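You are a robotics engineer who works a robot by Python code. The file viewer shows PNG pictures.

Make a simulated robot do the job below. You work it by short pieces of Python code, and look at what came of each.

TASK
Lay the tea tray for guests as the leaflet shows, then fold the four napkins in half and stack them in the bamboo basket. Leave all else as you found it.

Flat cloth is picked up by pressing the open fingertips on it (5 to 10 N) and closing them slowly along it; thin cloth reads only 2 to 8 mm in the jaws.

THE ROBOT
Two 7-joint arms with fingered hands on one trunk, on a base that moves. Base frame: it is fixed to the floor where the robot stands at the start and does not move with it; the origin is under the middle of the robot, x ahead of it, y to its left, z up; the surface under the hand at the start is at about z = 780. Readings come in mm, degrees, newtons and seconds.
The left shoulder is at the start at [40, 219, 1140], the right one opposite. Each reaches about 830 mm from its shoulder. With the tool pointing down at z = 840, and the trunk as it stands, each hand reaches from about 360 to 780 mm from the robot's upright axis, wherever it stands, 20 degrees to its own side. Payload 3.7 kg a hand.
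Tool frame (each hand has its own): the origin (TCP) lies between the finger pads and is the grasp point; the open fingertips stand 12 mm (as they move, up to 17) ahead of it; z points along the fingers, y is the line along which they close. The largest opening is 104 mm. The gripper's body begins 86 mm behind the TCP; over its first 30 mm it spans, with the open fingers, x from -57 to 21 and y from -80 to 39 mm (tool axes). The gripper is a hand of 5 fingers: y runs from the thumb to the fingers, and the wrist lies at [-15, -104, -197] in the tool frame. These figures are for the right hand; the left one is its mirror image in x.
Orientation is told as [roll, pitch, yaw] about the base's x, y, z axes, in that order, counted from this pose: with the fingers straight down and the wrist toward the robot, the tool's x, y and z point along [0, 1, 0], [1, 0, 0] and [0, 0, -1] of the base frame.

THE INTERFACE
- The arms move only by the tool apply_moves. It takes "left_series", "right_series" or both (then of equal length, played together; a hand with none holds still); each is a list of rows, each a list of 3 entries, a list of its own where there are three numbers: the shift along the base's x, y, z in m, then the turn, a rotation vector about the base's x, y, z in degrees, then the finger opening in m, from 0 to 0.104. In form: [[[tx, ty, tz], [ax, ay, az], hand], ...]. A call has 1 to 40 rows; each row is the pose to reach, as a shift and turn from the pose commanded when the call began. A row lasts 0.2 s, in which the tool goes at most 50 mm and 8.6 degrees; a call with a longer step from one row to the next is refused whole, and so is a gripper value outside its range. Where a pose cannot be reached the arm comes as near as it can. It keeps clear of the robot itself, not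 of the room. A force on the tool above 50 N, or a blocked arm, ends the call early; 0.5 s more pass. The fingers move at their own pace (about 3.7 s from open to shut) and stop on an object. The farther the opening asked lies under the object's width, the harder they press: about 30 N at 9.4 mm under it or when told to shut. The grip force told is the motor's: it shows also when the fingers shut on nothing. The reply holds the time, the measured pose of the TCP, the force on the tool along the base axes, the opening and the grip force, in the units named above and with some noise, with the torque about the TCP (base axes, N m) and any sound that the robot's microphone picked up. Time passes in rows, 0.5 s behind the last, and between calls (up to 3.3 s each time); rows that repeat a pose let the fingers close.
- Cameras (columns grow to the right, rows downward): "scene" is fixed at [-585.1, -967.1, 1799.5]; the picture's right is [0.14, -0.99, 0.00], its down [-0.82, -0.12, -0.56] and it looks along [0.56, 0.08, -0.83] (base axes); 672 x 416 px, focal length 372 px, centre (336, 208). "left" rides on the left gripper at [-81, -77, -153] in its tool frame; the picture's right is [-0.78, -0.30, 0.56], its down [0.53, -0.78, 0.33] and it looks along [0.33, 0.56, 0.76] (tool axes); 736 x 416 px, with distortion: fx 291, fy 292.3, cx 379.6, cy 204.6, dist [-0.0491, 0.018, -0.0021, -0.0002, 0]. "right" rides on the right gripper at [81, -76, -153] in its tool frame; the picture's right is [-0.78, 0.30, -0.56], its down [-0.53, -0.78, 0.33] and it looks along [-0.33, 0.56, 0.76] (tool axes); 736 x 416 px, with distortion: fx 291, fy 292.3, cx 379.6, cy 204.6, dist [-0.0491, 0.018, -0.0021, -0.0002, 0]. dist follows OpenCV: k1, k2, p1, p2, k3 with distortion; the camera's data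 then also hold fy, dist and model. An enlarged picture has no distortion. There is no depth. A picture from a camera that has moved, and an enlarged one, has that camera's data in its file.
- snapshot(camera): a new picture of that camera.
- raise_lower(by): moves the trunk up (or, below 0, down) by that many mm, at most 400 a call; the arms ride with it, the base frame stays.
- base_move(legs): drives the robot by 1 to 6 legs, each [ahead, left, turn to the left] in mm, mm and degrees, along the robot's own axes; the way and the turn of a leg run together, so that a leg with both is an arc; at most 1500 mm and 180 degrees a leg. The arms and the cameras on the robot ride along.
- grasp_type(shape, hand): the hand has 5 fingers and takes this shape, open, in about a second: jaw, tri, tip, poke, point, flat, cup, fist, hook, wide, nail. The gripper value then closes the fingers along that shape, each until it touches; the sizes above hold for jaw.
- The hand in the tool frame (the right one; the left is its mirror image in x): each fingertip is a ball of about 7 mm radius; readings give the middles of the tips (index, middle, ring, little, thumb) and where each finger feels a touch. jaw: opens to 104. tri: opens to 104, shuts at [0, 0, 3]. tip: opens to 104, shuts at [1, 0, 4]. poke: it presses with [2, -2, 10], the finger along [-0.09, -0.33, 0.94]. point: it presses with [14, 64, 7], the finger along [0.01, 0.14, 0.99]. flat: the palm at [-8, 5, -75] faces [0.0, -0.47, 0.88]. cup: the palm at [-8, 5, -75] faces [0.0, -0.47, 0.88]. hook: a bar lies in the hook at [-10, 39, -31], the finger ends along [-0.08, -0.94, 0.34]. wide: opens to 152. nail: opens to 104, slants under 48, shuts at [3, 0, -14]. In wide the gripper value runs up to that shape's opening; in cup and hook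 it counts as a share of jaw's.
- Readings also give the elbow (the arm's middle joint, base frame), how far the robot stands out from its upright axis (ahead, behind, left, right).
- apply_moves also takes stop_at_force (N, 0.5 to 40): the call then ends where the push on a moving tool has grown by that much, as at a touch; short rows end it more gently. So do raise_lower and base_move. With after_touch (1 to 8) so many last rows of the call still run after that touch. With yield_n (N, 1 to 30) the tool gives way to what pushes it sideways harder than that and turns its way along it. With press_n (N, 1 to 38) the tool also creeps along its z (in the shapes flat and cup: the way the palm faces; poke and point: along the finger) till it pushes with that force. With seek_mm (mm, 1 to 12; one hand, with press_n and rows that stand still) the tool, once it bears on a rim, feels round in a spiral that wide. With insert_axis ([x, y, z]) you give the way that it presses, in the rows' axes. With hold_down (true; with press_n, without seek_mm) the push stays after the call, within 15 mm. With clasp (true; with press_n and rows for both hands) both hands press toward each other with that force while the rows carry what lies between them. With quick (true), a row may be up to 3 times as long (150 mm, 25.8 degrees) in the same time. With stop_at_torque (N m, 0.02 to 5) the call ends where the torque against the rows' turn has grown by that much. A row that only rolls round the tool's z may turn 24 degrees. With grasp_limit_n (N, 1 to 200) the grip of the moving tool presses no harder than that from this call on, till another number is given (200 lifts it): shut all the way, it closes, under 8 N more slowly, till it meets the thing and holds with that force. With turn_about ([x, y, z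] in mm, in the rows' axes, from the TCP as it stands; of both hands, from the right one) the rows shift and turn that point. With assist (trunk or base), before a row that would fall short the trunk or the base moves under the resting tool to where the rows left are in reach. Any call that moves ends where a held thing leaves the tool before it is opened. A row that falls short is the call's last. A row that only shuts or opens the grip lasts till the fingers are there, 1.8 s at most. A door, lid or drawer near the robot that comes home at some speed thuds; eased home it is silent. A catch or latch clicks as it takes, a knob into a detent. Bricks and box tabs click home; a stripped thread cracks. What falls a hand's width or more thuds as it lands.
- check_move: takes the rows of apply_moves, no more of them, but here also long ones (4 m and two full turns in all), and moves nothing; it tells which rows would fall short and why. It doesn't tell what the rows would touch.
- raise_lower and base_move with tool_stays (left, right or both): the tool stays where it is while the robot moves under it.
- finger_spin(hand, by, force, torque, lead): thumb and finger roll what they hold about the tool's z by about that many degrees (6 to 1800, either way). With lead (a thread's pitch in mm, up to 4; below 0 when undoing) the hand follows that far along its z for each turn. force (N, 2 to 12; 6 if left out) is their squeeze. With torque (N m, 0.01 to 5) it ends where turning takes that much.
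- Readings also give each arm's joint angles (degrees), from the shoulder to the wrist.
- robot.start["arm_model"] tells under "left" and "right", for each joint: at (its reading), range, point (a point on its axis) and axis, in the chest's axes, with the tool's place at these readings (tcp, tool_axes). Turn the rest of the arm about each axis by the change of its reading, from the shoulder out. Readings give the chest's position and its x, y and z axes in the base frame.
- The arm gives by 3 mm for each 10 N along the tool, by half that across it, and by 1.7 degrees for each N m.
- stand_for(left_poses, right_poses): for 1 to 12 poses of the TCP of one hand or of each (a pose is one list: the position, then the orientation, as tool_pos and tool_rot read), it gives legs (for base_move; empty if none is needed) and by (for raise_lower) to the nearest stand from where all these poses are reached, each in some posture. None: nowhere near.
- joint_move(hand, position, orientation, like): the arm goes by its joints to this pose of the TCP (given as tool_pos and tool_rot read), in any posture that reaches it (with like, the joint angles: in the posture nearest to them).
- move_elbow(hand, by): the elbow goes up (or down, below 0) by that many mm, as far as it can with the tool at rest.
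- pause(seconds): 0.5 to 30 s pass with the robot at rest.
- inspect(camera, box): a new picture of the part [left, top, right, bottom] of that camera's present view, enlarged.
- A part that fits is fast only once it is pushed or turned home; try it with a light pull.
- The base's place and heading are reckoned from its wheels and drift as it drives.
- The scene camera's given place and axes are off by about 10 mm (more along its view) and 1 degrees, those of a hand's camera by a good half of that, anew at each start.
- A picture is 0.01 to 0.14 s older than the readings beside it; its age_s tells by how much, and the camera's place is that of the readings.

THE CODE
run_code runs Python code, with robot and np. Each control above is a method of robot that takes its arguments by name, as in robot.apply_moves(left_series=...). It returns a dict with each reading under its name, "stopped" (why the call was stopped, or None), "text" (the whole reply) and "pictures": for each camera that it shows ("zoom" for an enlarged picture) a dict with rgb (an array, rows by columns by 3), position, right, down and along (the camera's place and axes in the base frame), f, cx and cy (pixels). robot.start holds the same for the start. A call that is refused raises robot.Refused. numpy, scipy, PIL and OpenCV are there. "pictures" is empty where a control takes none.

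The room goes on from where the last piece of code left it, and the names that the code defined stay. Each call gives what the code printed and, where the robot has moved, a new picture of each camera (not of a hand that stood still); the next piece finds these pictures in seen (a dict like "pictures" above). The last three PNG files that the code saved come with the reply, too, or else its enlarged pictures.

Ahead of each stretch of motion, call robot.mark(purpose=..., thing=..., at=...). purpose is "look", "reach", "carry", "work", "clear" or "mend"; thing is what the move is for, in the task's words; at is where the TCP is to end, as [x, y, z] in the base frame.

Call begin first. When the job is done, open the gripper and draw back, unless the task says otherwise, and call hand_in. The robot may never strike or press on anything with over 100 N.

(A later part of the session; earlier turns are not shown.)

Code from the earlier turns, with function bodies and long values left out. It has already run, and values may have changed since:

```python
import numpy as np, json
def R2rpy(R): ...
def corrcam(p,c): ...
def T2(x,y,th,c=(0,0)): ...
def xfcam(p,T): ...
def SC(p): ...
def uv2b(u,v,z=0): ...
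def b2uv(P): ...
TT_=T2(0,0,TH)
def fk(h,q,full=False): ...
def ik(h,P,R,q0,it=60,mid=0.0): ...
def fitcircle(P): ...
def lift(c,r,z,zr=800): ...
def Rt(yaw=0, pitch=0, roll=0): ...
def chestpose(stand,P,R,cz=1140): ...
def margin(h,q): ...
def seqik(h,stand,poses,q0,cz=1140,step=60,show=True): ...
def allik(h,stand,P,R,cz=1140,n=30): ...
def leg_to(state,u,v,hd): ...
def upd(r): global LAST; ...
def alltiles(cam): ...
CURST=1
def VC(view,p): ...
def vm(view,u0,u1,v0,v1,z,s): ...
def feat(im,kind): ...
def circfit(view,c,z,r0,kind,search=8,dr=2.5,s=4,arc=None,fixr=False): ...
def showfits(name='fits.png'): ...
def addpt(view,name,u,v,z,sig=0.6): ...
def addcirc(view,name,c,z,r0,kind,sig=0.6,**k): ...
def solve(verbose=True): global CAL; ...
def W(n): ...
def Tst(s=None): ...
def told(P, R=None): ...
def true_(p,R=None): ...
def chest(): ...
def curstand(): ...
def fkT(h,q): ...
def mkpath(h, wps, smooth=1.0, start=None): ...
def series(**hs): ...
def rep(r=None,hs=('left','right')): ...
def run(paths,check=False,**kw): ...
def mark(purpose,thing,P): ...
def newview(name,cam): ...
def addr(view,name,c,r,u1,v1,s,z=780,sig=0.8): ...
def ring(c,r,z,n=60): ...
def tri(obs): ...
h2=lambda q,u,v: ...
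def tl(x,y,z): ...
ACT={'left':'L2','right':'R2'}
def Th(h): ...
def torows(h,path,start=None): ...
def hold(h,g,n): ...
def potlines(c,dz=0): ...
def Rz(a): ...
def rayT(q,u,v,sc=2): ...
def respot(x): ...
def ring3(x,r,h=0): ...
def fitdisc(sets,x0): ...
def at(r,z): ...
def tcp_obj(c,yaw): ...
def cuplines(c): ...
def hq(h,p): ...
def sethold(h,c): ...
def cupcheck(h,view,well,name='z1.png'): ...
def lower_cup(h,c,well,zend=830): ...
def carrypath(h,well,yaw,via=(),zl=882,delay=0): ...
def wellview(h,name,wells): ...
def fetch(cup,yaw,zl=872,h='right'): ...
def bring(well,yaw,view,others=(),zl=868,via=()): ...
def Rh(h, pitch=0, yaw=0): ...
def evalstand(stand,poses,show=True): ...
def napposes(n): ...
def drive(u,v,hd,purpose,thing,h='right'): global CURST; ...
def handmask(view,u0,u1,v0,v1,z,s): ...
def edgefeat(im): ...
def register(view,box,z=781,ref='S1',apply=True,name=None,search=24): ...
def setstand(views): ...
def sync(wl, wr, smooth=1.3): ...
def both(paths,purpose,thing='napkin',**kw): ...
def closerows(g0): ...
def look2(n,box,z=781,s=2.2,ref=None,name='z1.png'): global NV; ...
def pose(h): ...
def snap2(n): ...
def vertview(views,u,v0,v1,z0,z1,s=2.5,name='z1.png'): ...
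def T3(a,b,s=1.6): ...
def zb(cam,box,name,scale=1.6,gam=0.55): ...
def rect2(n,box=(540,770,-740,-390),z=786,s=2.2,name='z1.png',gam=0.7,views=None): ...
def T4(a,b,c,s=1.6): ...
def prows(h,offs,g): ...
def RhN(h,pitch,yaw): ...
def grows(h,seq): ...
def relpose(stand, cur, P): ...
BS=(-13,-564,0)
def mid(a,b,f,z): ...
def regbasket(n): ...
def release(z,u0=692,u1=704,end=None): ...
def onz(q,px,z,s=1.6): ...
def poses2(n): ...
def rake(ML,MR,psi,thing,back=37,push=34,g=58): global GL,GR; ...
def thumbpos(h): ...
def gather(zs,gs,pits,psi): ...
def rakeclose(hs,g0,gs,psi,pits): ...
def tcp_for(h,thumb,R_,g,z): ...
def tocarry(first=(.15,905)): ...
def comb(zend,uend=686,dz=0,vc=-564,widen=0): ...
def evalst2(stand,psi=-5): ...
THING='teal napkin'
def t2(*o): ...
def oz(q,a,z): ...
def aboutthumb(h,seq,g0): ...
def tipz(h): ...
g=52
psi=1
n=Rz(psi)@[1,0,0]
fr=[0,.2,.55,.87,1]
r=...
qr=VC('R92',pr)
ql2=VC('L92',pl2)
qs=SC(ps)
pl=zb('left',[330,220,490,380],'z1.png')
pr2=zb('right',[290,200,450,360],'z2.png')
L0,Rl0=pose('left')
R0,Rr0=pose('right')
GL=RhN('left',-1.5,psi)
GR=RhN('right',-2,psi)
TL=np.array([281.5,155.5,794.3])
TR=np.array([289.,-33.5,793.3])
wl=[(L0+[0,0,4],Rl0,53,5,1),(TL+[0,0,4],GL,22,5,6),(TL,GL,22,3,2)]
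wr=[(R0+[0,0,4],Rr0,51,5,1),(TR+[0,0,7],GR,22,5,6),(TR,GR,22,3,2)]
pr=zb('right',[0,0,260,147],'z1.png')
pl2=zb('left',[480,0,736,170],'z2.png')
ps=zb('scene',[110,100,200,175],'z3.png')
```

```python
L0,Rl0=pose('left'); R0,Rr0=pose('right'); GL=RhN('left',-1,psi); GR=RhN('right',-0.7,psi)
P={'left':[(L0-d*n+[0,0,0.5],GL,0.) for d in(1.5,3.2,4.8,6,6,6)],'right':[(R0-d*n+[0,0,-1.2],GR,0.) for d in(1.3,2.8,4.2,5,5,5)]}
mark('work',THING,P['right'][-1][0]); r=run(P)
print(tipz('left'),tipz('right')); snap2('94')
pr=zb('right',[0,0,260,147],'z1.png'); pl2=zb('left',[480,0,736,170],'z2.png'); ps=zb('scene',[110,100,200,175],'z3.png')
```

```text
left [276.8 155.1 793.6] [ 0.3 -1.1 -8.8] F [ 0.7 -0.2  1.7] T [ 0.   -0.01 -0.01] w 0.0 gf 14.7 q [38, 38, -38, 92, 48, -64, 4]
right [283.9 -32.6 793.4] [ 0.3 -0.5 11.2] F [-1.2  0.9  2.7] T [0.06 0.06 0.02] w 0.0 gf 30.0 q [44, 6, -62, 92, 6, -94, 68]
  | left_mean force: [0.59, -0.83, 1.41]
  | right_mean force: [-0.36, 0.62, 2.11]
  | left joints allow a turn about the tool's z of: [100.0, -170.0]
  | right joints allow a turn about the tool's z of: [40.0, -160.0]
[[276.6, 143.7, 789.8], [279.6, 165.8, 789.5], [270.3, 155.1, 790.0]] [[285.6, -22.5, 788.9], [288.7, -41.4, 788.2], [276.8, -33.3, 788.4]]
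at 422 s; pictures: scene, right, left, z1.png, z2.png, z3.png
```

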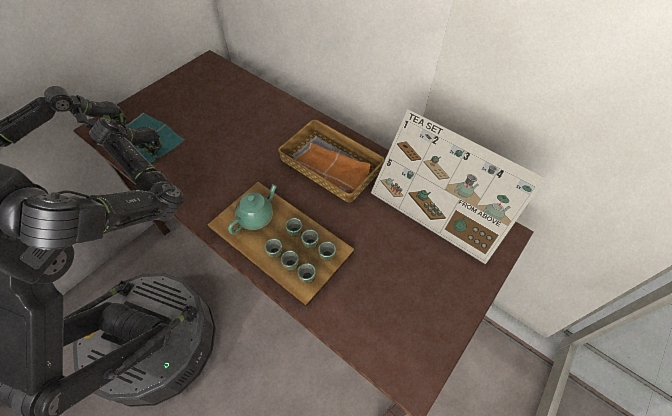

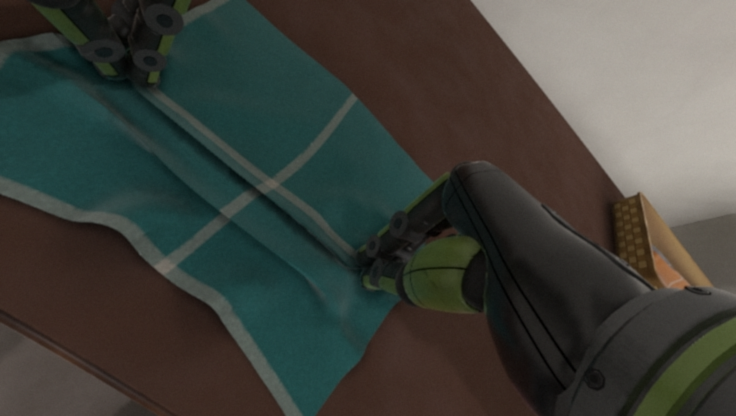

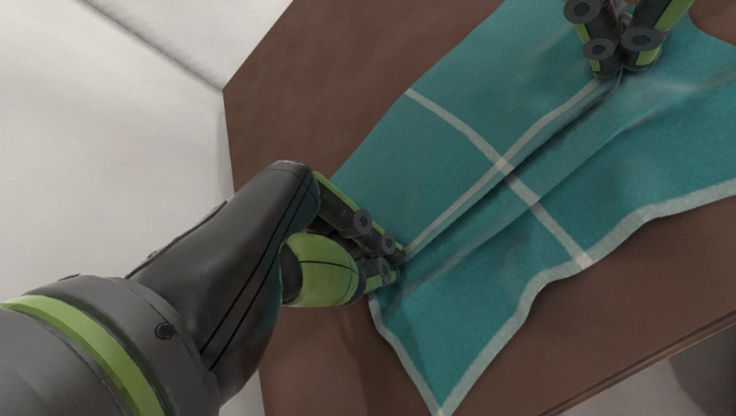

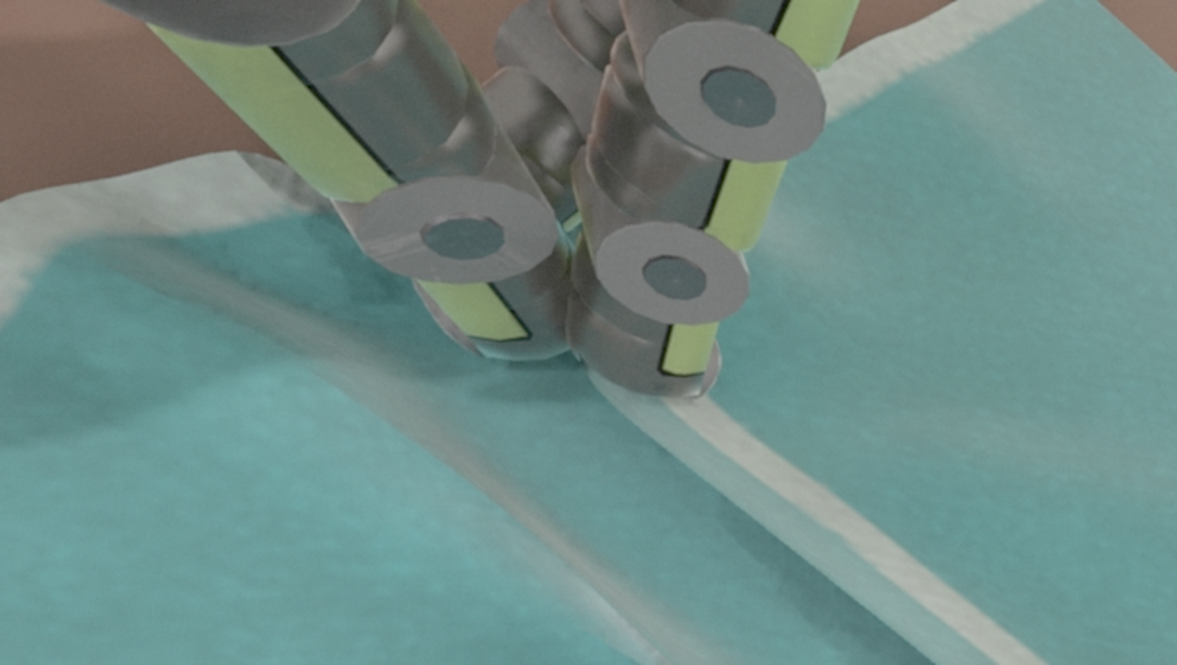

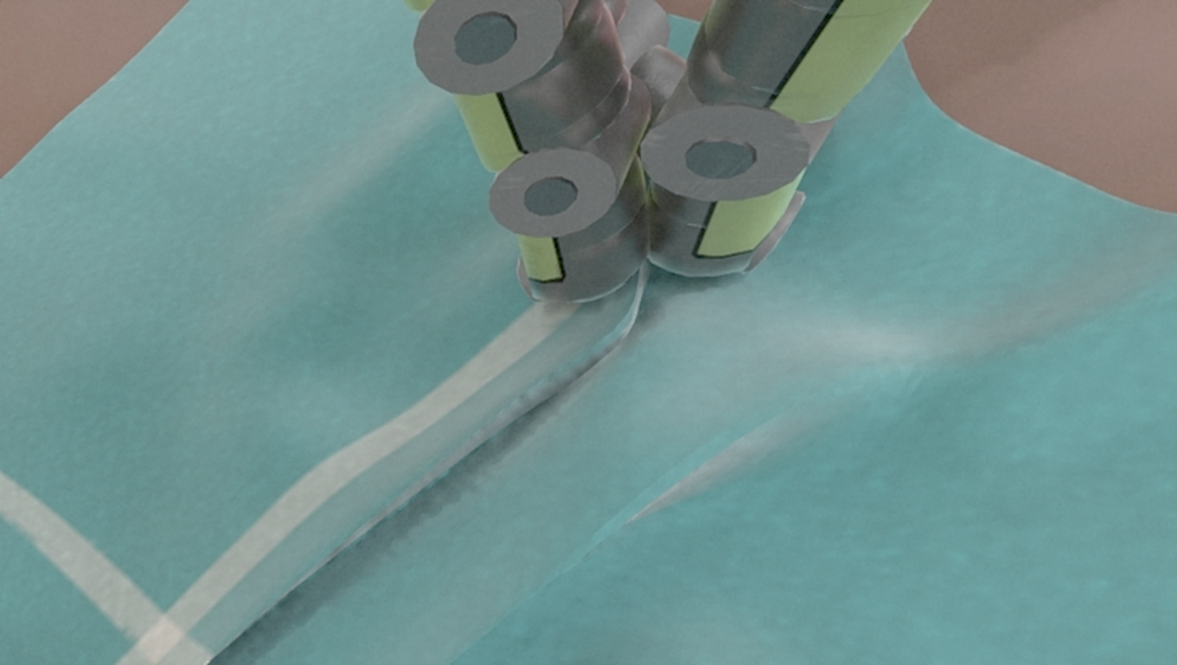

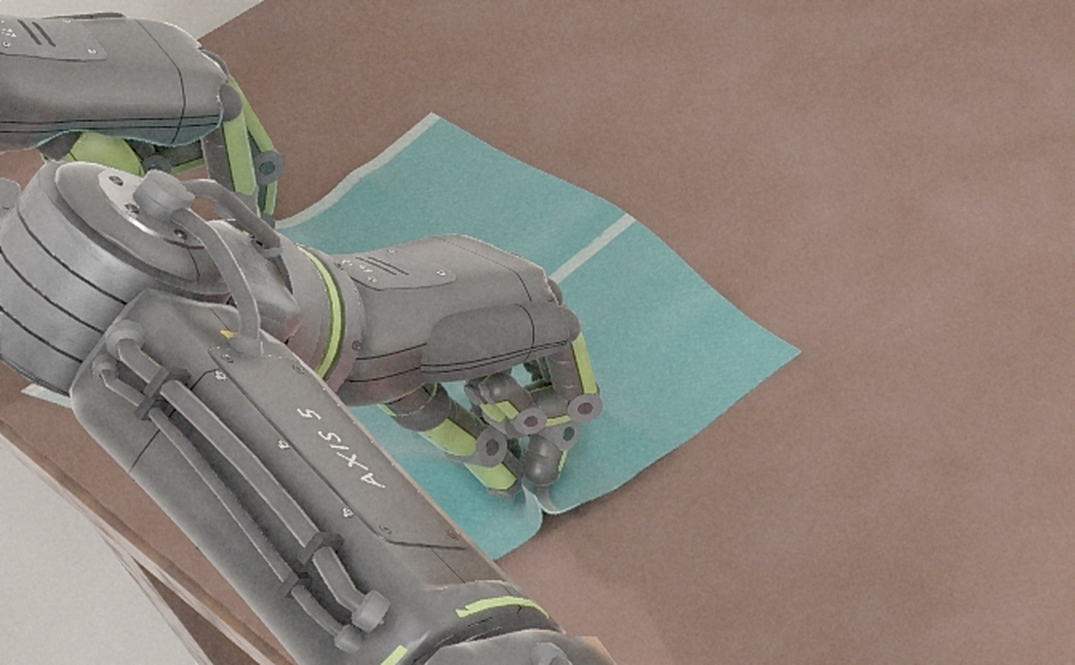

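```python
L0,Rl0=pose('left'); R0,Rr0=pose('right'); print(np.linalg.norm(L0-R0))
P=sync([((L0[0]+1,L0[1],808),Rl0,0,7),((L0[0]+3,L0[1],838),Rl0,0,14)],[((R0[0]+1,R0[1],806),Rr0,0,7),((R0[0]+3,R0[1],836),Rr0,0,14)],smooth=0.9)
both(P,'carry',THING); snap2('95')
pr=zb('right',[0,0,300,170],'z1.png'); pl2=zb('left',[440,0,736,200],'z2.png'); ps=zb('scene',[100,90,200,175],'z3.png')
```

```text
187.89437153239703
left [279.7 155.  837.1] [ 0.4 -1.1 -8.9] F [ 0.2 -1.2 -0.9] T [-0.02 -0.05 -0.01] w 0.0 gf 14.9 q [42, 39, -37, 95, 50, -70, 5]
right [286.9 -33.9 834.5] [ 0.2 -0.4 11.1] F [-0.4  1.  -0.3] T [ 0.02 -0.04 -0.03] w 0.0 gf 29.9 q [47, 5, -59, 96, 9, -100, 66]
  | left joints allow a turn about the tool's z of: [110.0, -90.0]
  | right joints allow a turn about the tool's z of: [30.0, -160.0]
elbows [-104.  239.  962.] [ 157. -347.  931.]
at 424 s; pictures: scene, right, left, z1.png, z2.png, z3.png
```

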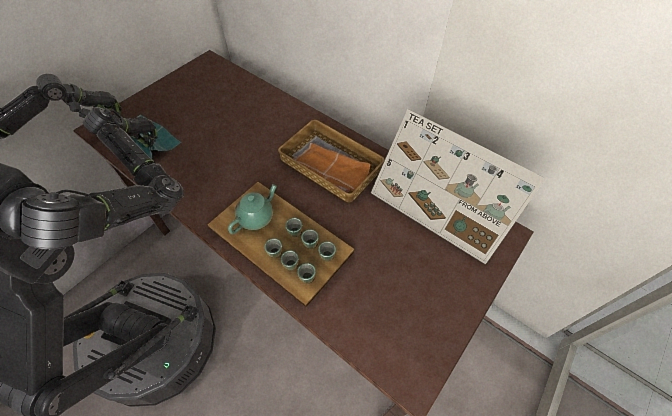

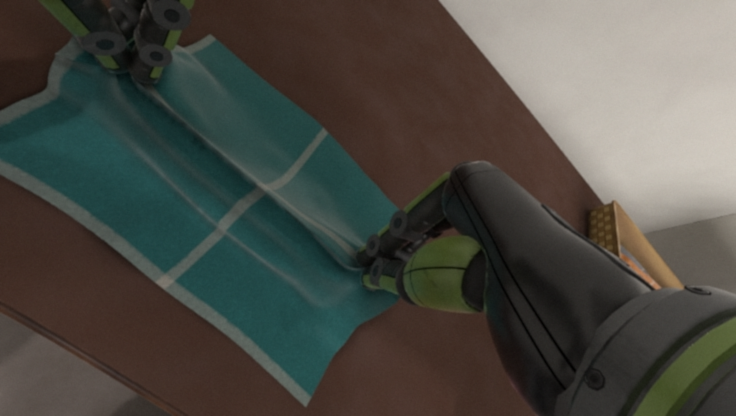

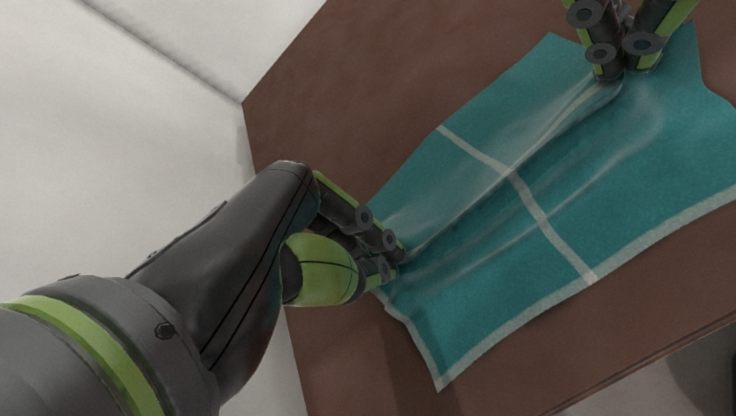

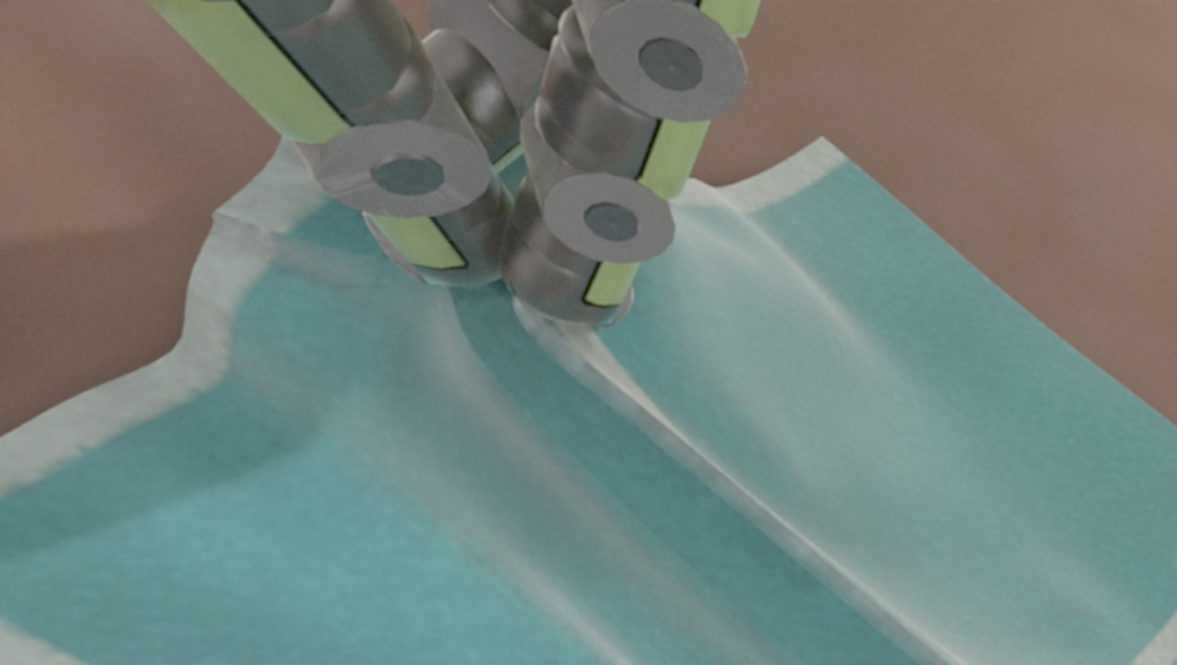

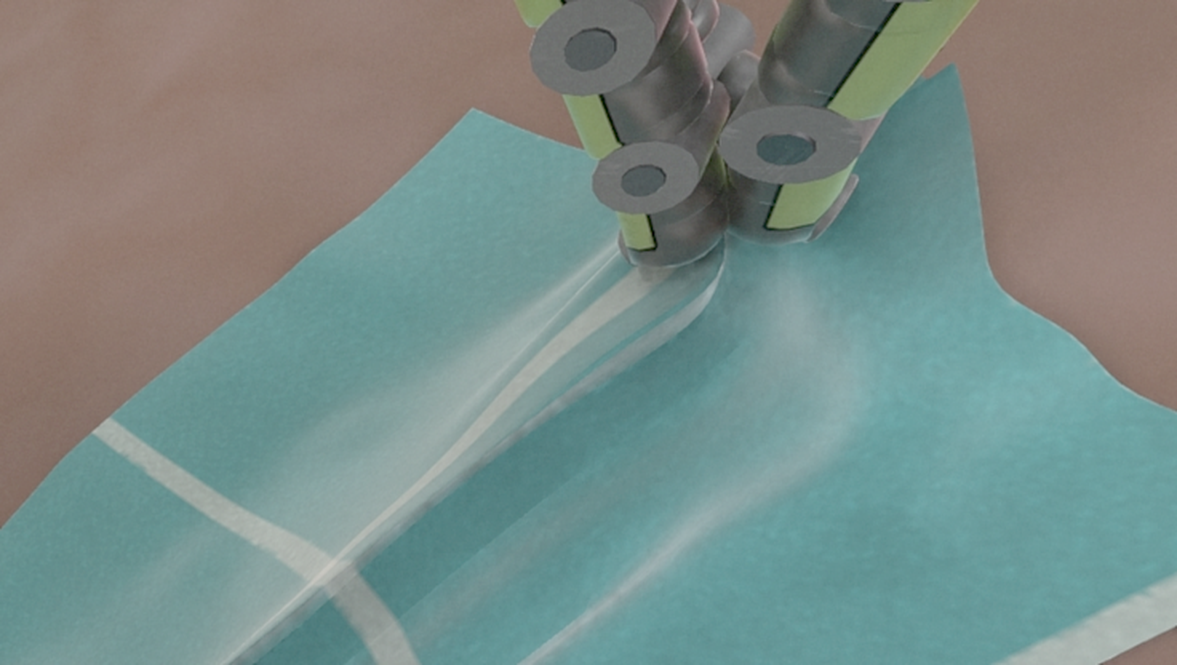

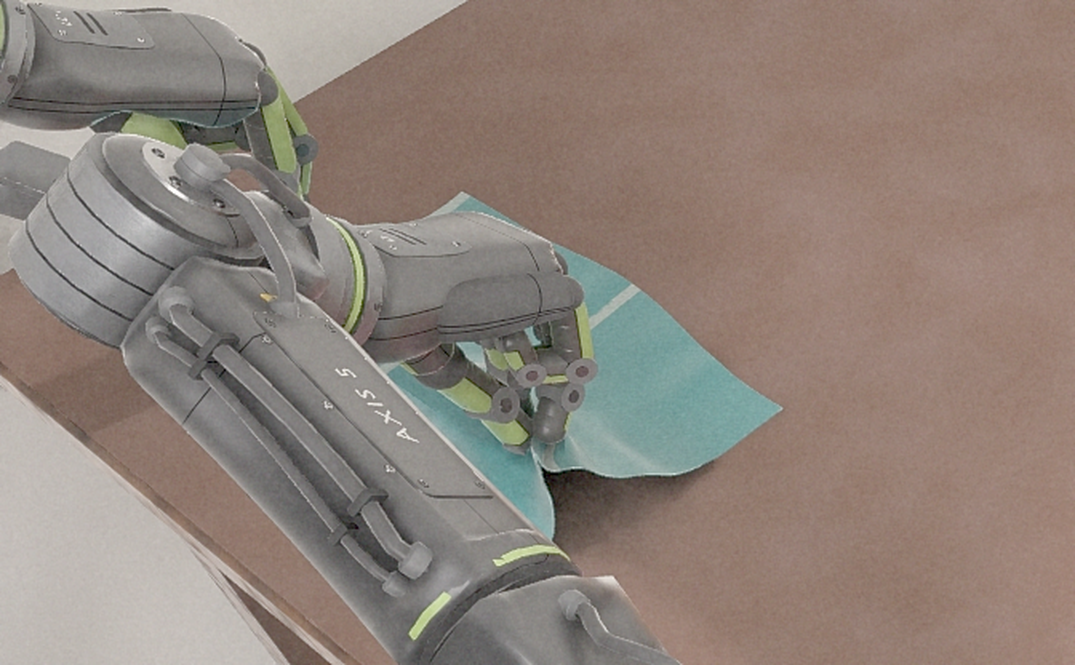

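```python
def arcpts(a,b,N=40):
    a=np.array(a,float); b=np.array(b,float); dth=b[2]-a[2]
    d=Rz(-(a[2]+dth/2))[:2,:2]@(b[:2]-a[:2])/np.sinc(np.radians(dth/2)/np.pi); p=a[:2].copy(); out=[]
    for i in range(N):
        p=p+Rz(a[2]+dth*(i+.5)/N)[:2,:2]@d/N; out.append((p[0],p[1],a[2]+dth*(i+1)/N))
    return out
mn=[1e9,1e9]
for st in arcpts(curstand(),BS):
    for y in np.linspace(-128,122,26):
        q=np.array(st[:2])+Rz(st[2])[:2,:2]@[531,y]
        mn[0]=min(mn[0],np.linalg.norm(q-[409,-534])); mn[1]=min(mn[1],np.hypot(max(548-q[0],0),max(q[1]+401,0)))
print('spout, rim',np.round(mn))
P=tocarry(first=(.2,905)); r=both(P,'carry',THING); snap2('96')
ps=zb('scene',[100,80,220,185],'z3.png'); pr=zb('right',[0,0,420,416],'z1.png',scale=1.3); pl2=zb('left',[320,0,736,416],'z2.png',scale=1.3)
```

```text
spout, rim [80. 30.]
9 [189.1, 188.7, 188.3, 187.8, 187.1, 187.0, 187.7, 188.6, 188.8]
left [291.5  42.6 951.7] [ 0.9 -5.6  8.9] F [ 0.5 -0.2 -1. ] T [ 0.01 -0.03 -0.02] w 0.0 gf 14.9 q [54, 24, -43, 110, 30, -96, 40]
right [ 354.  -134.9  950. ] [-1.1 -6.  28.7] F [-0.6  0.5 -0.4] T [-0.   -0.04 -0.05] w 0.0 gf 29.8 q [59, 29, -51, 111, 34, -92, 47]
  | left joints allow a turn about the tool's z of: [200.0, -130.0]
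  | right joints allow a turn about the tool's z of: [130.0, -200.0]
elbows [-20. 193. 981.] [ 210. -465. 1004.]
at 428 s; pictures: scene, right, left, z3.png, z1.png, z2.png
```

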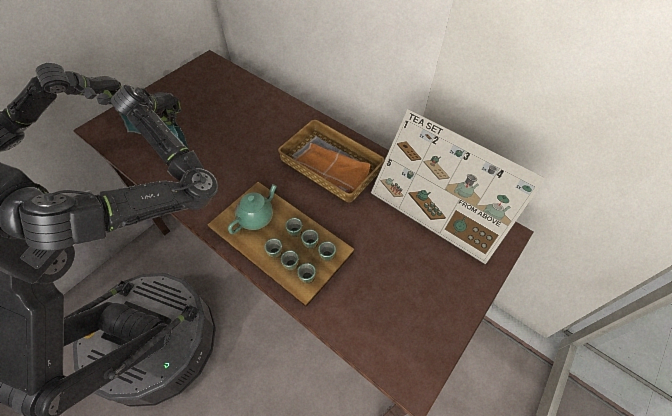

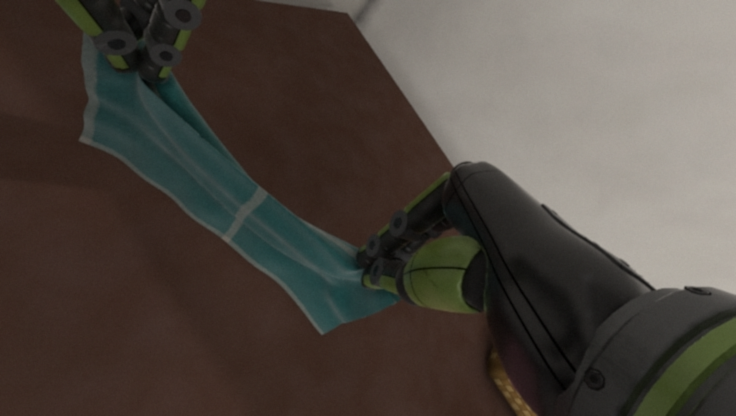

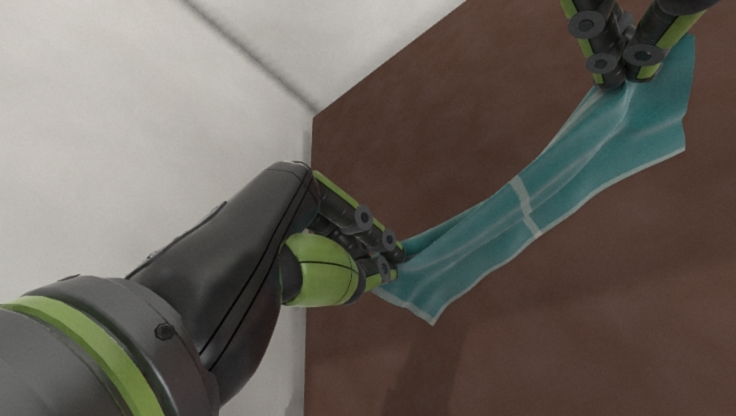

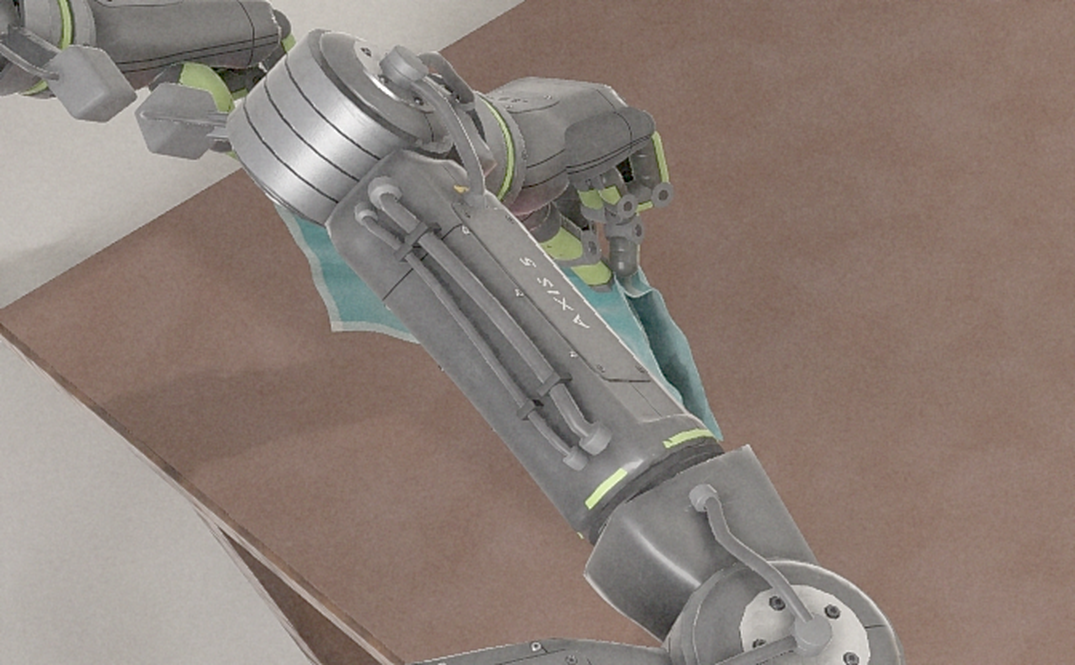

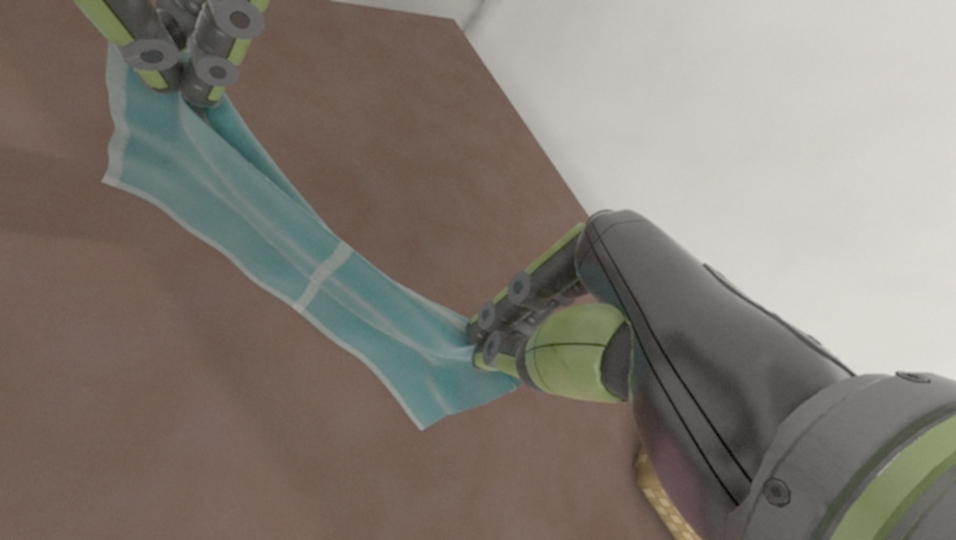

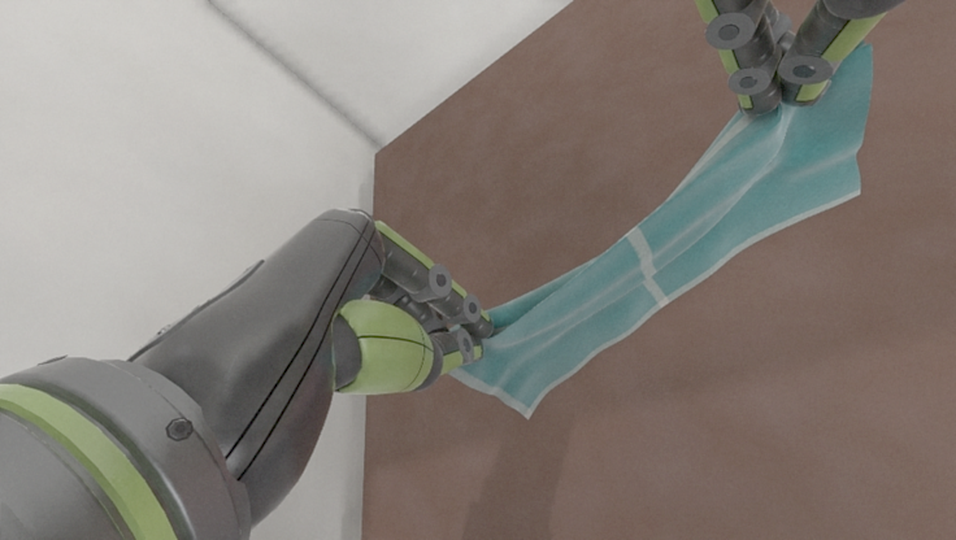

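```python
r=drive(-13,-566,0,'carry',THING); snap2('97')
rect2('97',box=(480,830,-800,-350),z=828,s=1.1,views=['L97','R97','S1'])
ps=zb('scene',[240,90,390,230],'z2.png')
```

```text
stand 9 [  -6.9 -571.7   -0.7] elbows [ 282. -237.  981.] [ 275. -934. 1004.]
left [ 524.7 -483.5  950.9] [  0.9  -5.5 -10.9] F [ 0.2 -1.  -0.7] T [ 0.08 -0.04  0.04] w 0.0 gf 14.6 q [54, 24, -43, 110, 30, -96, 40]
right [ 522.5 -673.7  949.8] [-1.1 -6.   9. ] F [-0.4  0.3  0. ] T [ 0.03 -0.01  0.  ] w 0.0 gf 30.3 q [59, 29, -51, 110, 34, -92, 47]
at 431 s; pictures: scene, right, left, z1.png, z2.png
```

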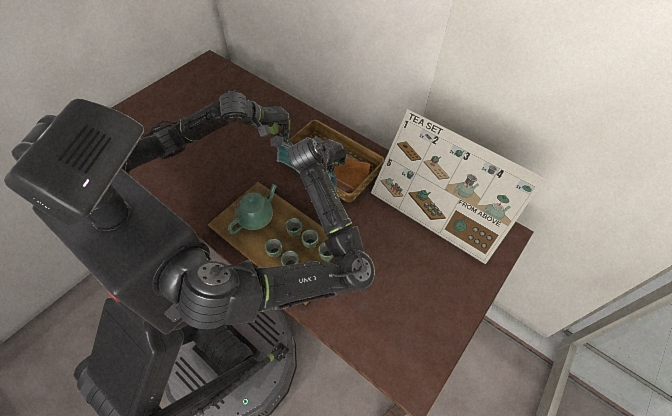

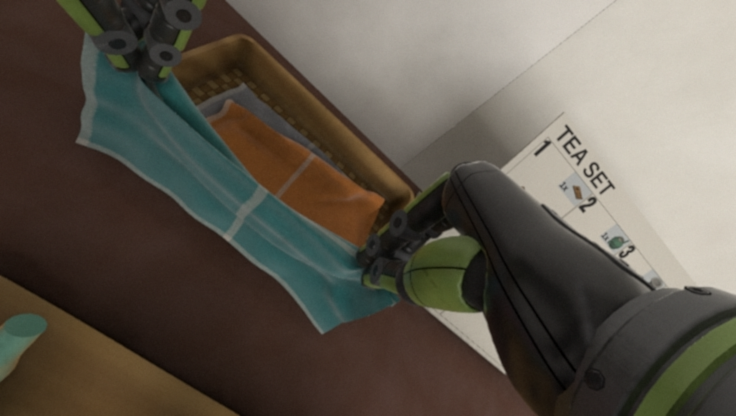

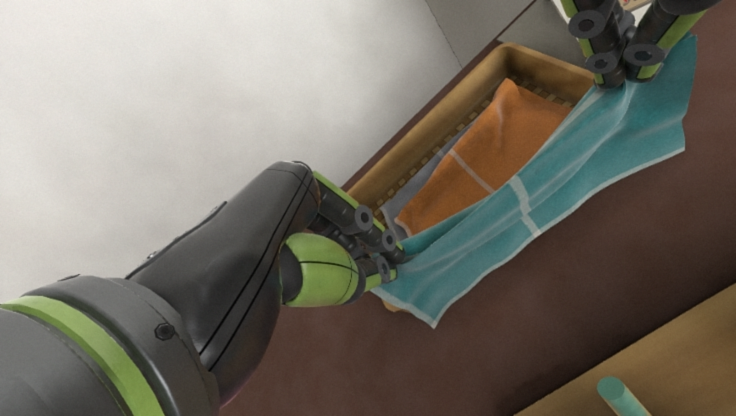

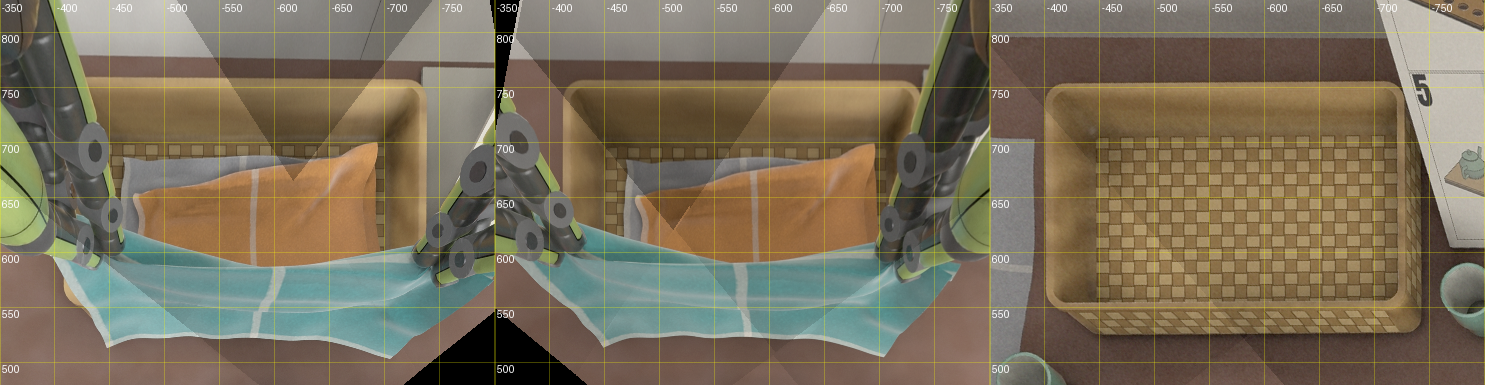

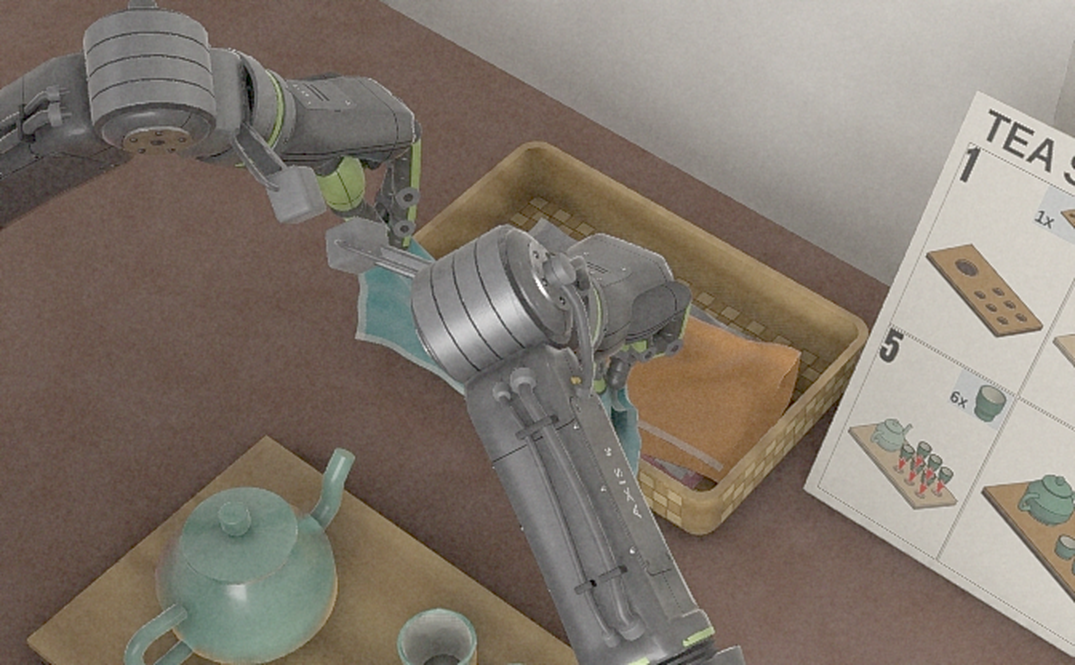

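```python
CAL['st'][CURST][:2]+=TT_[:2,:2]@[-2.5,11]; ACT.clear(); rep()
pl=zb('left',[350,0,736,400],'z1.png'); pr=zb('right',[30,0,420,400],'z2.png')
for k in('L97','R97'): CAL['TT'].pop(k,None)
ql=VC('L97',pl); qr=VC('R97',pr); print(pl['rgb'].shape,pr['rgb'].shape)
ps=zb('scene',[260,120,350,200],'z3.png'); qs=SC(ps)
```

```text
left [ 522.2 -472.5  950.9] [  0.9  -5.5 -10.9] F [ 0.2 -1.  -0.7] T [ 0.08 -0.04  0.04] w 0.0 gf 14.6 q [54, 24, -43, 110, 30, -96, 40]
right [ 520.  -662.7  949.8] [-1.1 -6.   9. ] F [-0.4  0.3  0. ] T [ 0.03 -0.01  0.  ] w 0.0 gf 30.3 q [59, 29, -51, 110, 34, -92, 47]
(416, 736, 3) (416, 736, 3)
at 431 s; pictures: z1.png, z2.png, z3.png
```

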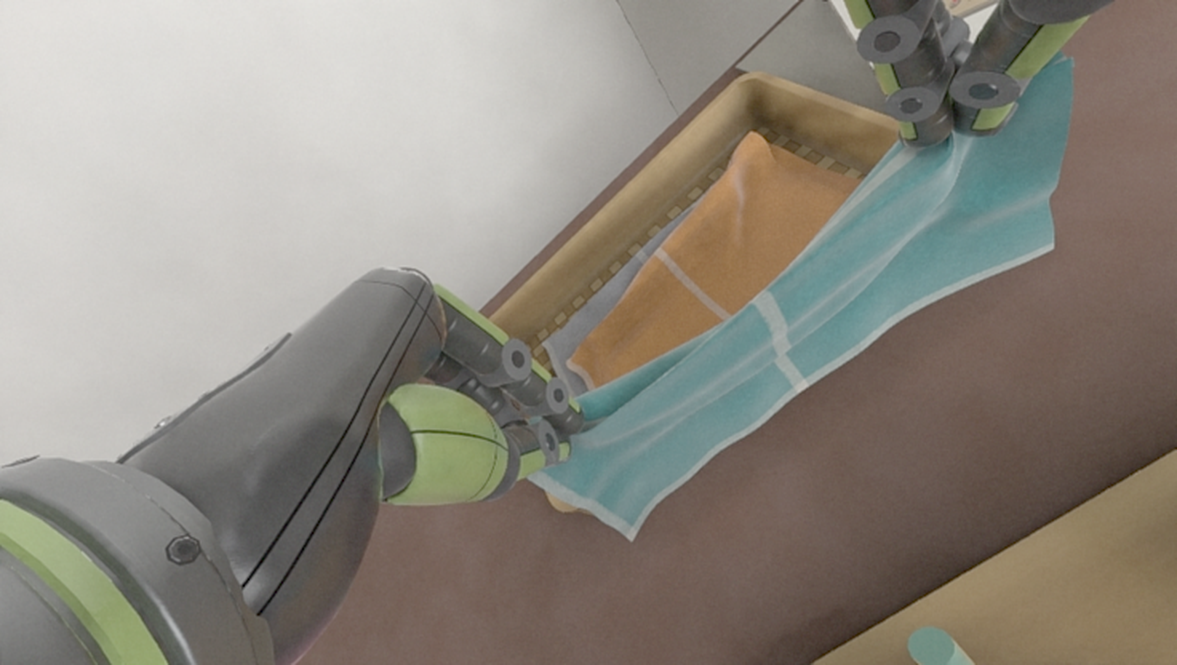

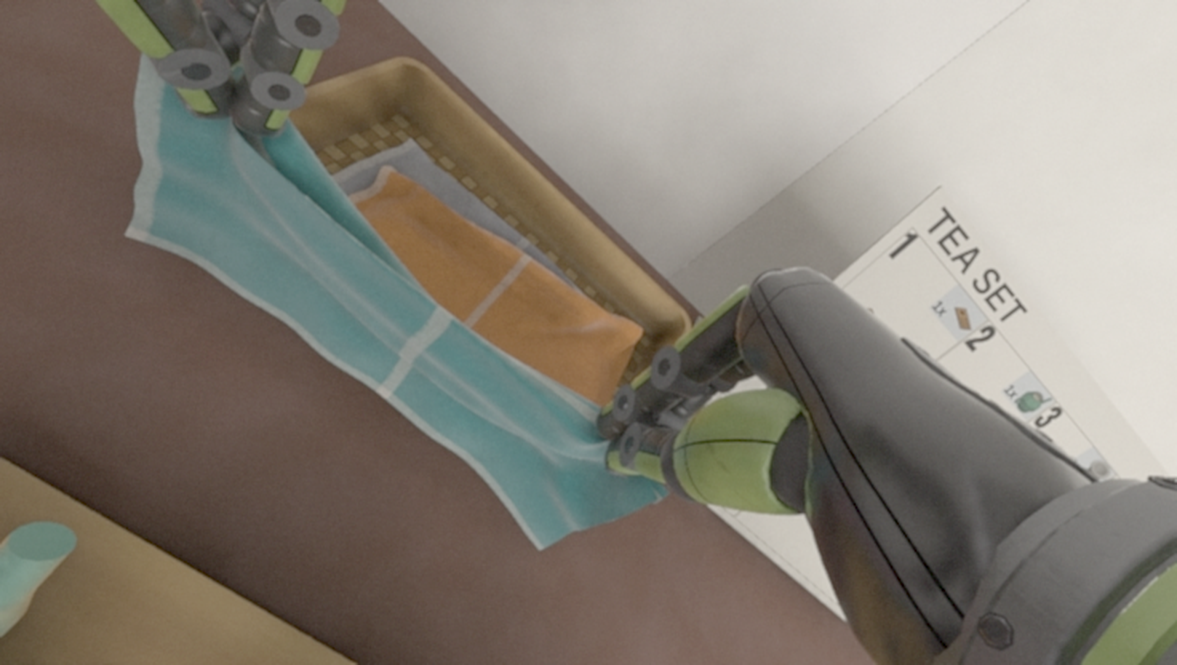

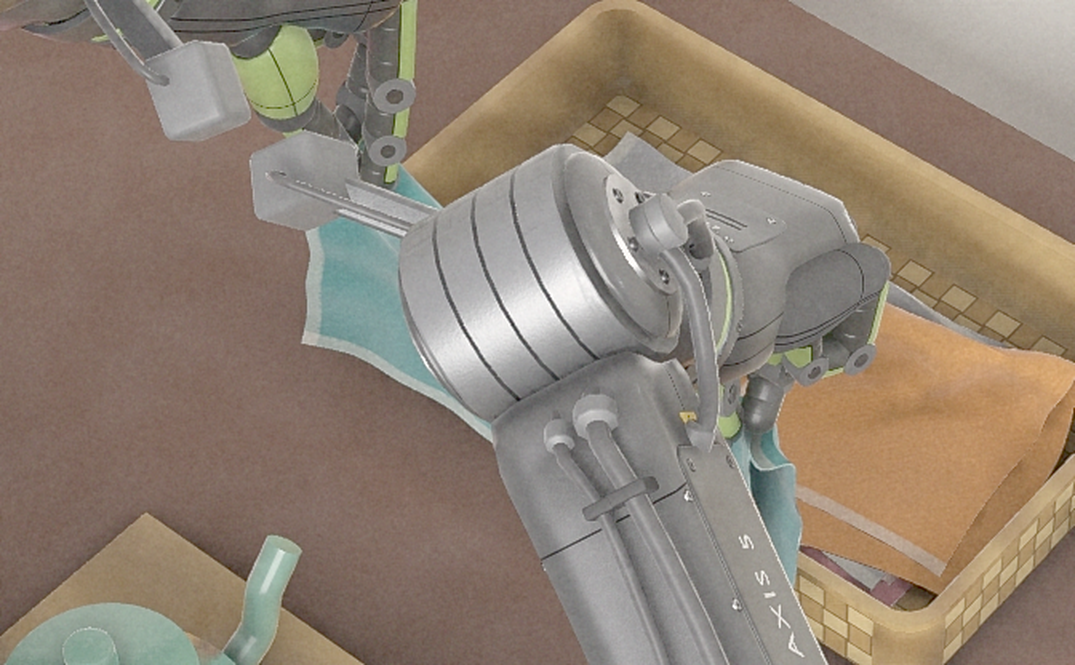

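```python
print('near L corner',t2((ql,(633,541)),(qr,(126,236))),t2((ql,(633,541)),(qr,(126,236)),(qs,(303,343))))
print('near R corner',t2((ql,(1054,248)),(qr,(541,549))))
print('near mid',t2((ql,(804,391)),(qr,(384,397))),'fold mid',t2((ql,(760,293)),(qr,(442,310))))
print('orange crest R',t2((ql,(753,131)),(qr,(641,326))),'L',t2((ql,(568,361)),(qr,(386,166))),'mid',t2((ql,(658,251)),(qr,(527,257))))
```

```text
near L corner [ 513.1 -435.2  822.7] [ 511.7 -438.1  828.3]
near R corner [ 499.4 -688.9  837.8]
near mid [ 524.6 -570.   817.2] fold mid [ 511.3 -571.9  948.6]
orange crest R [ 683.3 -676.   841.6] L [ 667.4 -456.8  806.1] mid [ 687.1 -572.9  810.8]
at 431 s; pictures: none, as the robot has not moved
```

```python
P=comb(838,692,12,vc=-568,widen=0)
print([p_[0].round(0).tolist() for p_ in P['right']])
r=both(P,'carry',THING); snap2('98')
rect2('98',box=(510,780,-750,-390),z=805,s=1.9)
ps=zb('scene',[275,105,385,205],'z2.png')
```

```text
[[523.0, -663.0, 945.0], [536.0, -663.0, 925.0], [554.0, -663.0, 906.0], [574.0, -663.0, 892.0], [595.0, -663.0, 879.0], [613.0, -663.0, 867.0], [632.0, -663.0, 855.0], [648.0, -663.0, 848.0], [662.0, -663.0, 845.0], [676.0, -663.0, 842.0], [689.0, -663.0, 839.0], [692.0, -663.0, 838.0]]
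left [ 692.2 -472.5  839.9] [  1.   -6.  -10.2] F [ 0.2 -0.8 -0.7] T [ 0.01 -0.02  0.01] w 0.0 gf 14.6 q [60, 10, -46, 56, 27, -60, 23]
right [ 692.1 -662.6  837.6] [-1.  -5.9  9.9] F [-0.5  0.4 -0.3] T [ 0.04 -0.03  0.  ] w 0.0 gf 30.4 q [63, 12, -54, 54, 33, -56, 25]
  | left joints allow a turn about the tool's z of: [50.0, -60.0]
  | right joints allow a turn about the tool's z of: [60.0, -40.0]
elbows [ 311. -303.  997.] [ 309. -832. 1008.]
at 434 s; pictures: scene, right, left, z1.png, z2.png
```

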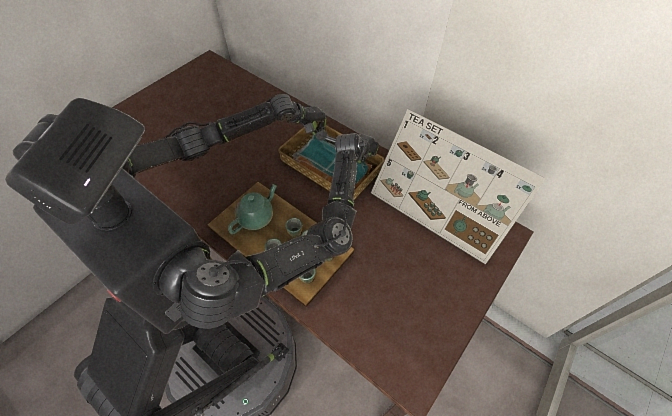

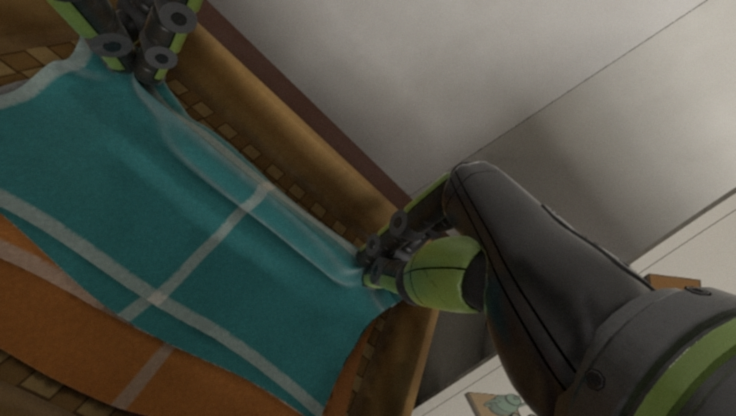

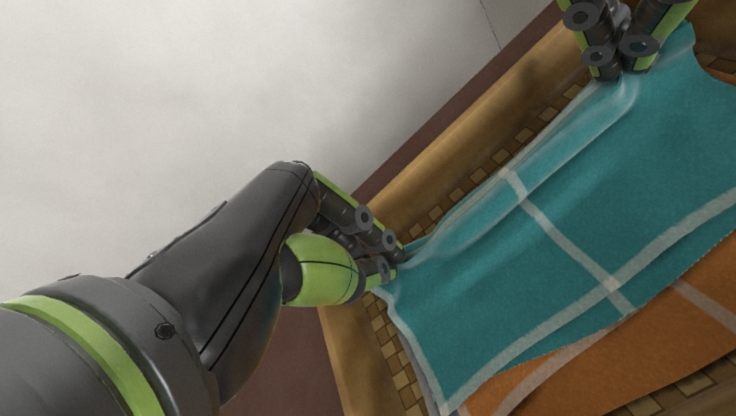

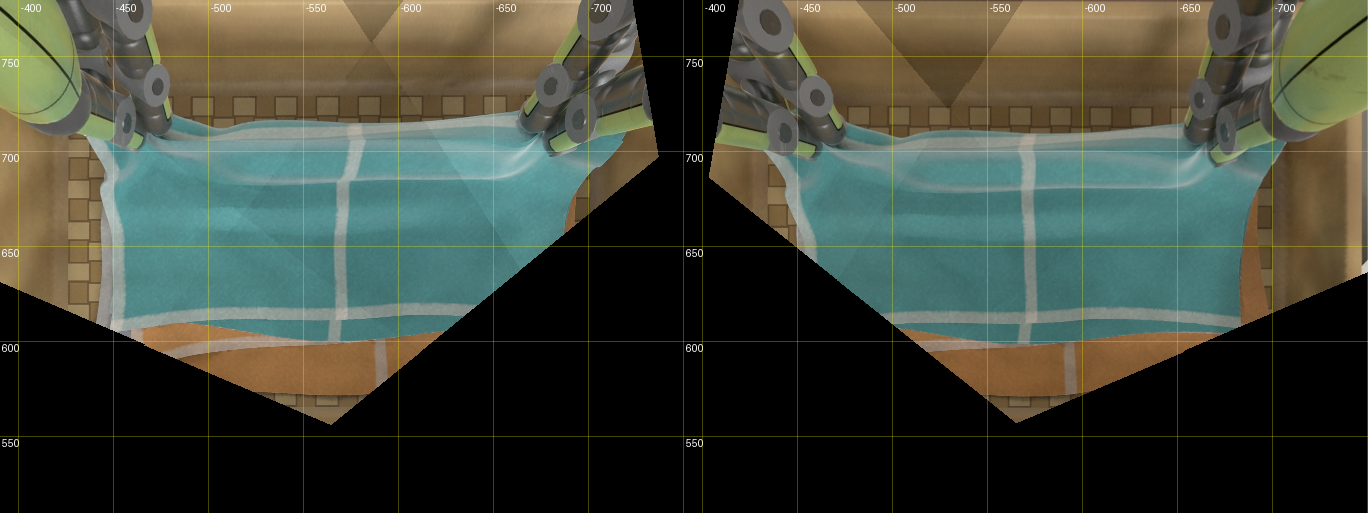

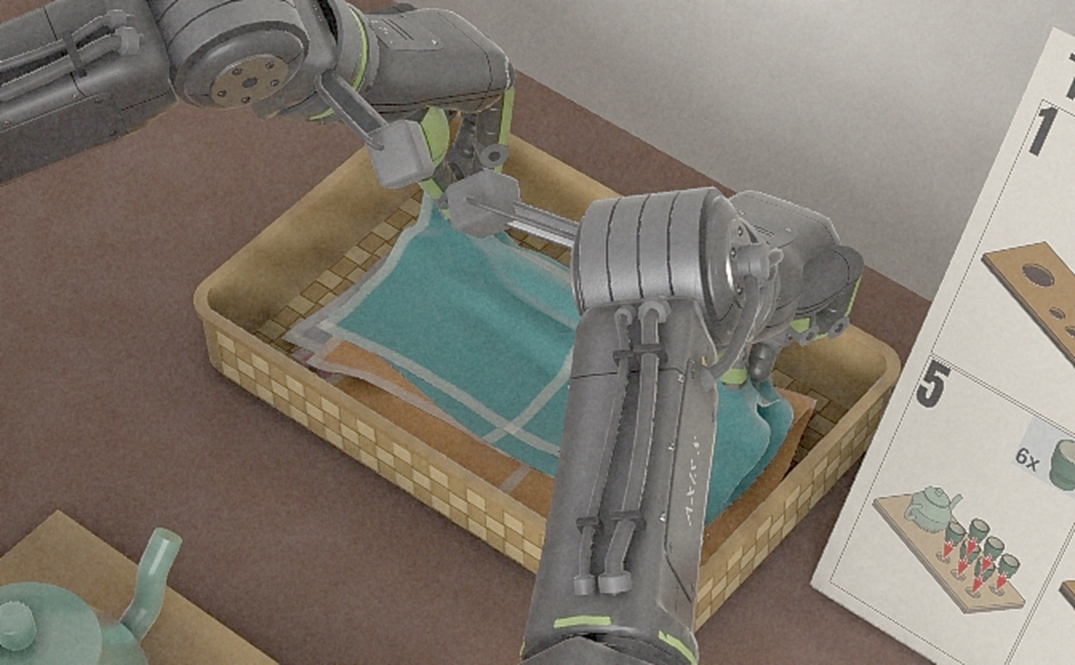

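```python
pl=zb('left',[350,260,560,416],'z1.png'); pr=zb('right',[220,270,430,416],'z2.png'); ps=zb('scene',[288,122,325,150],'z3.png')
```

```text
at 434 s; pictures: z1.png, z2.png, z3.png
```

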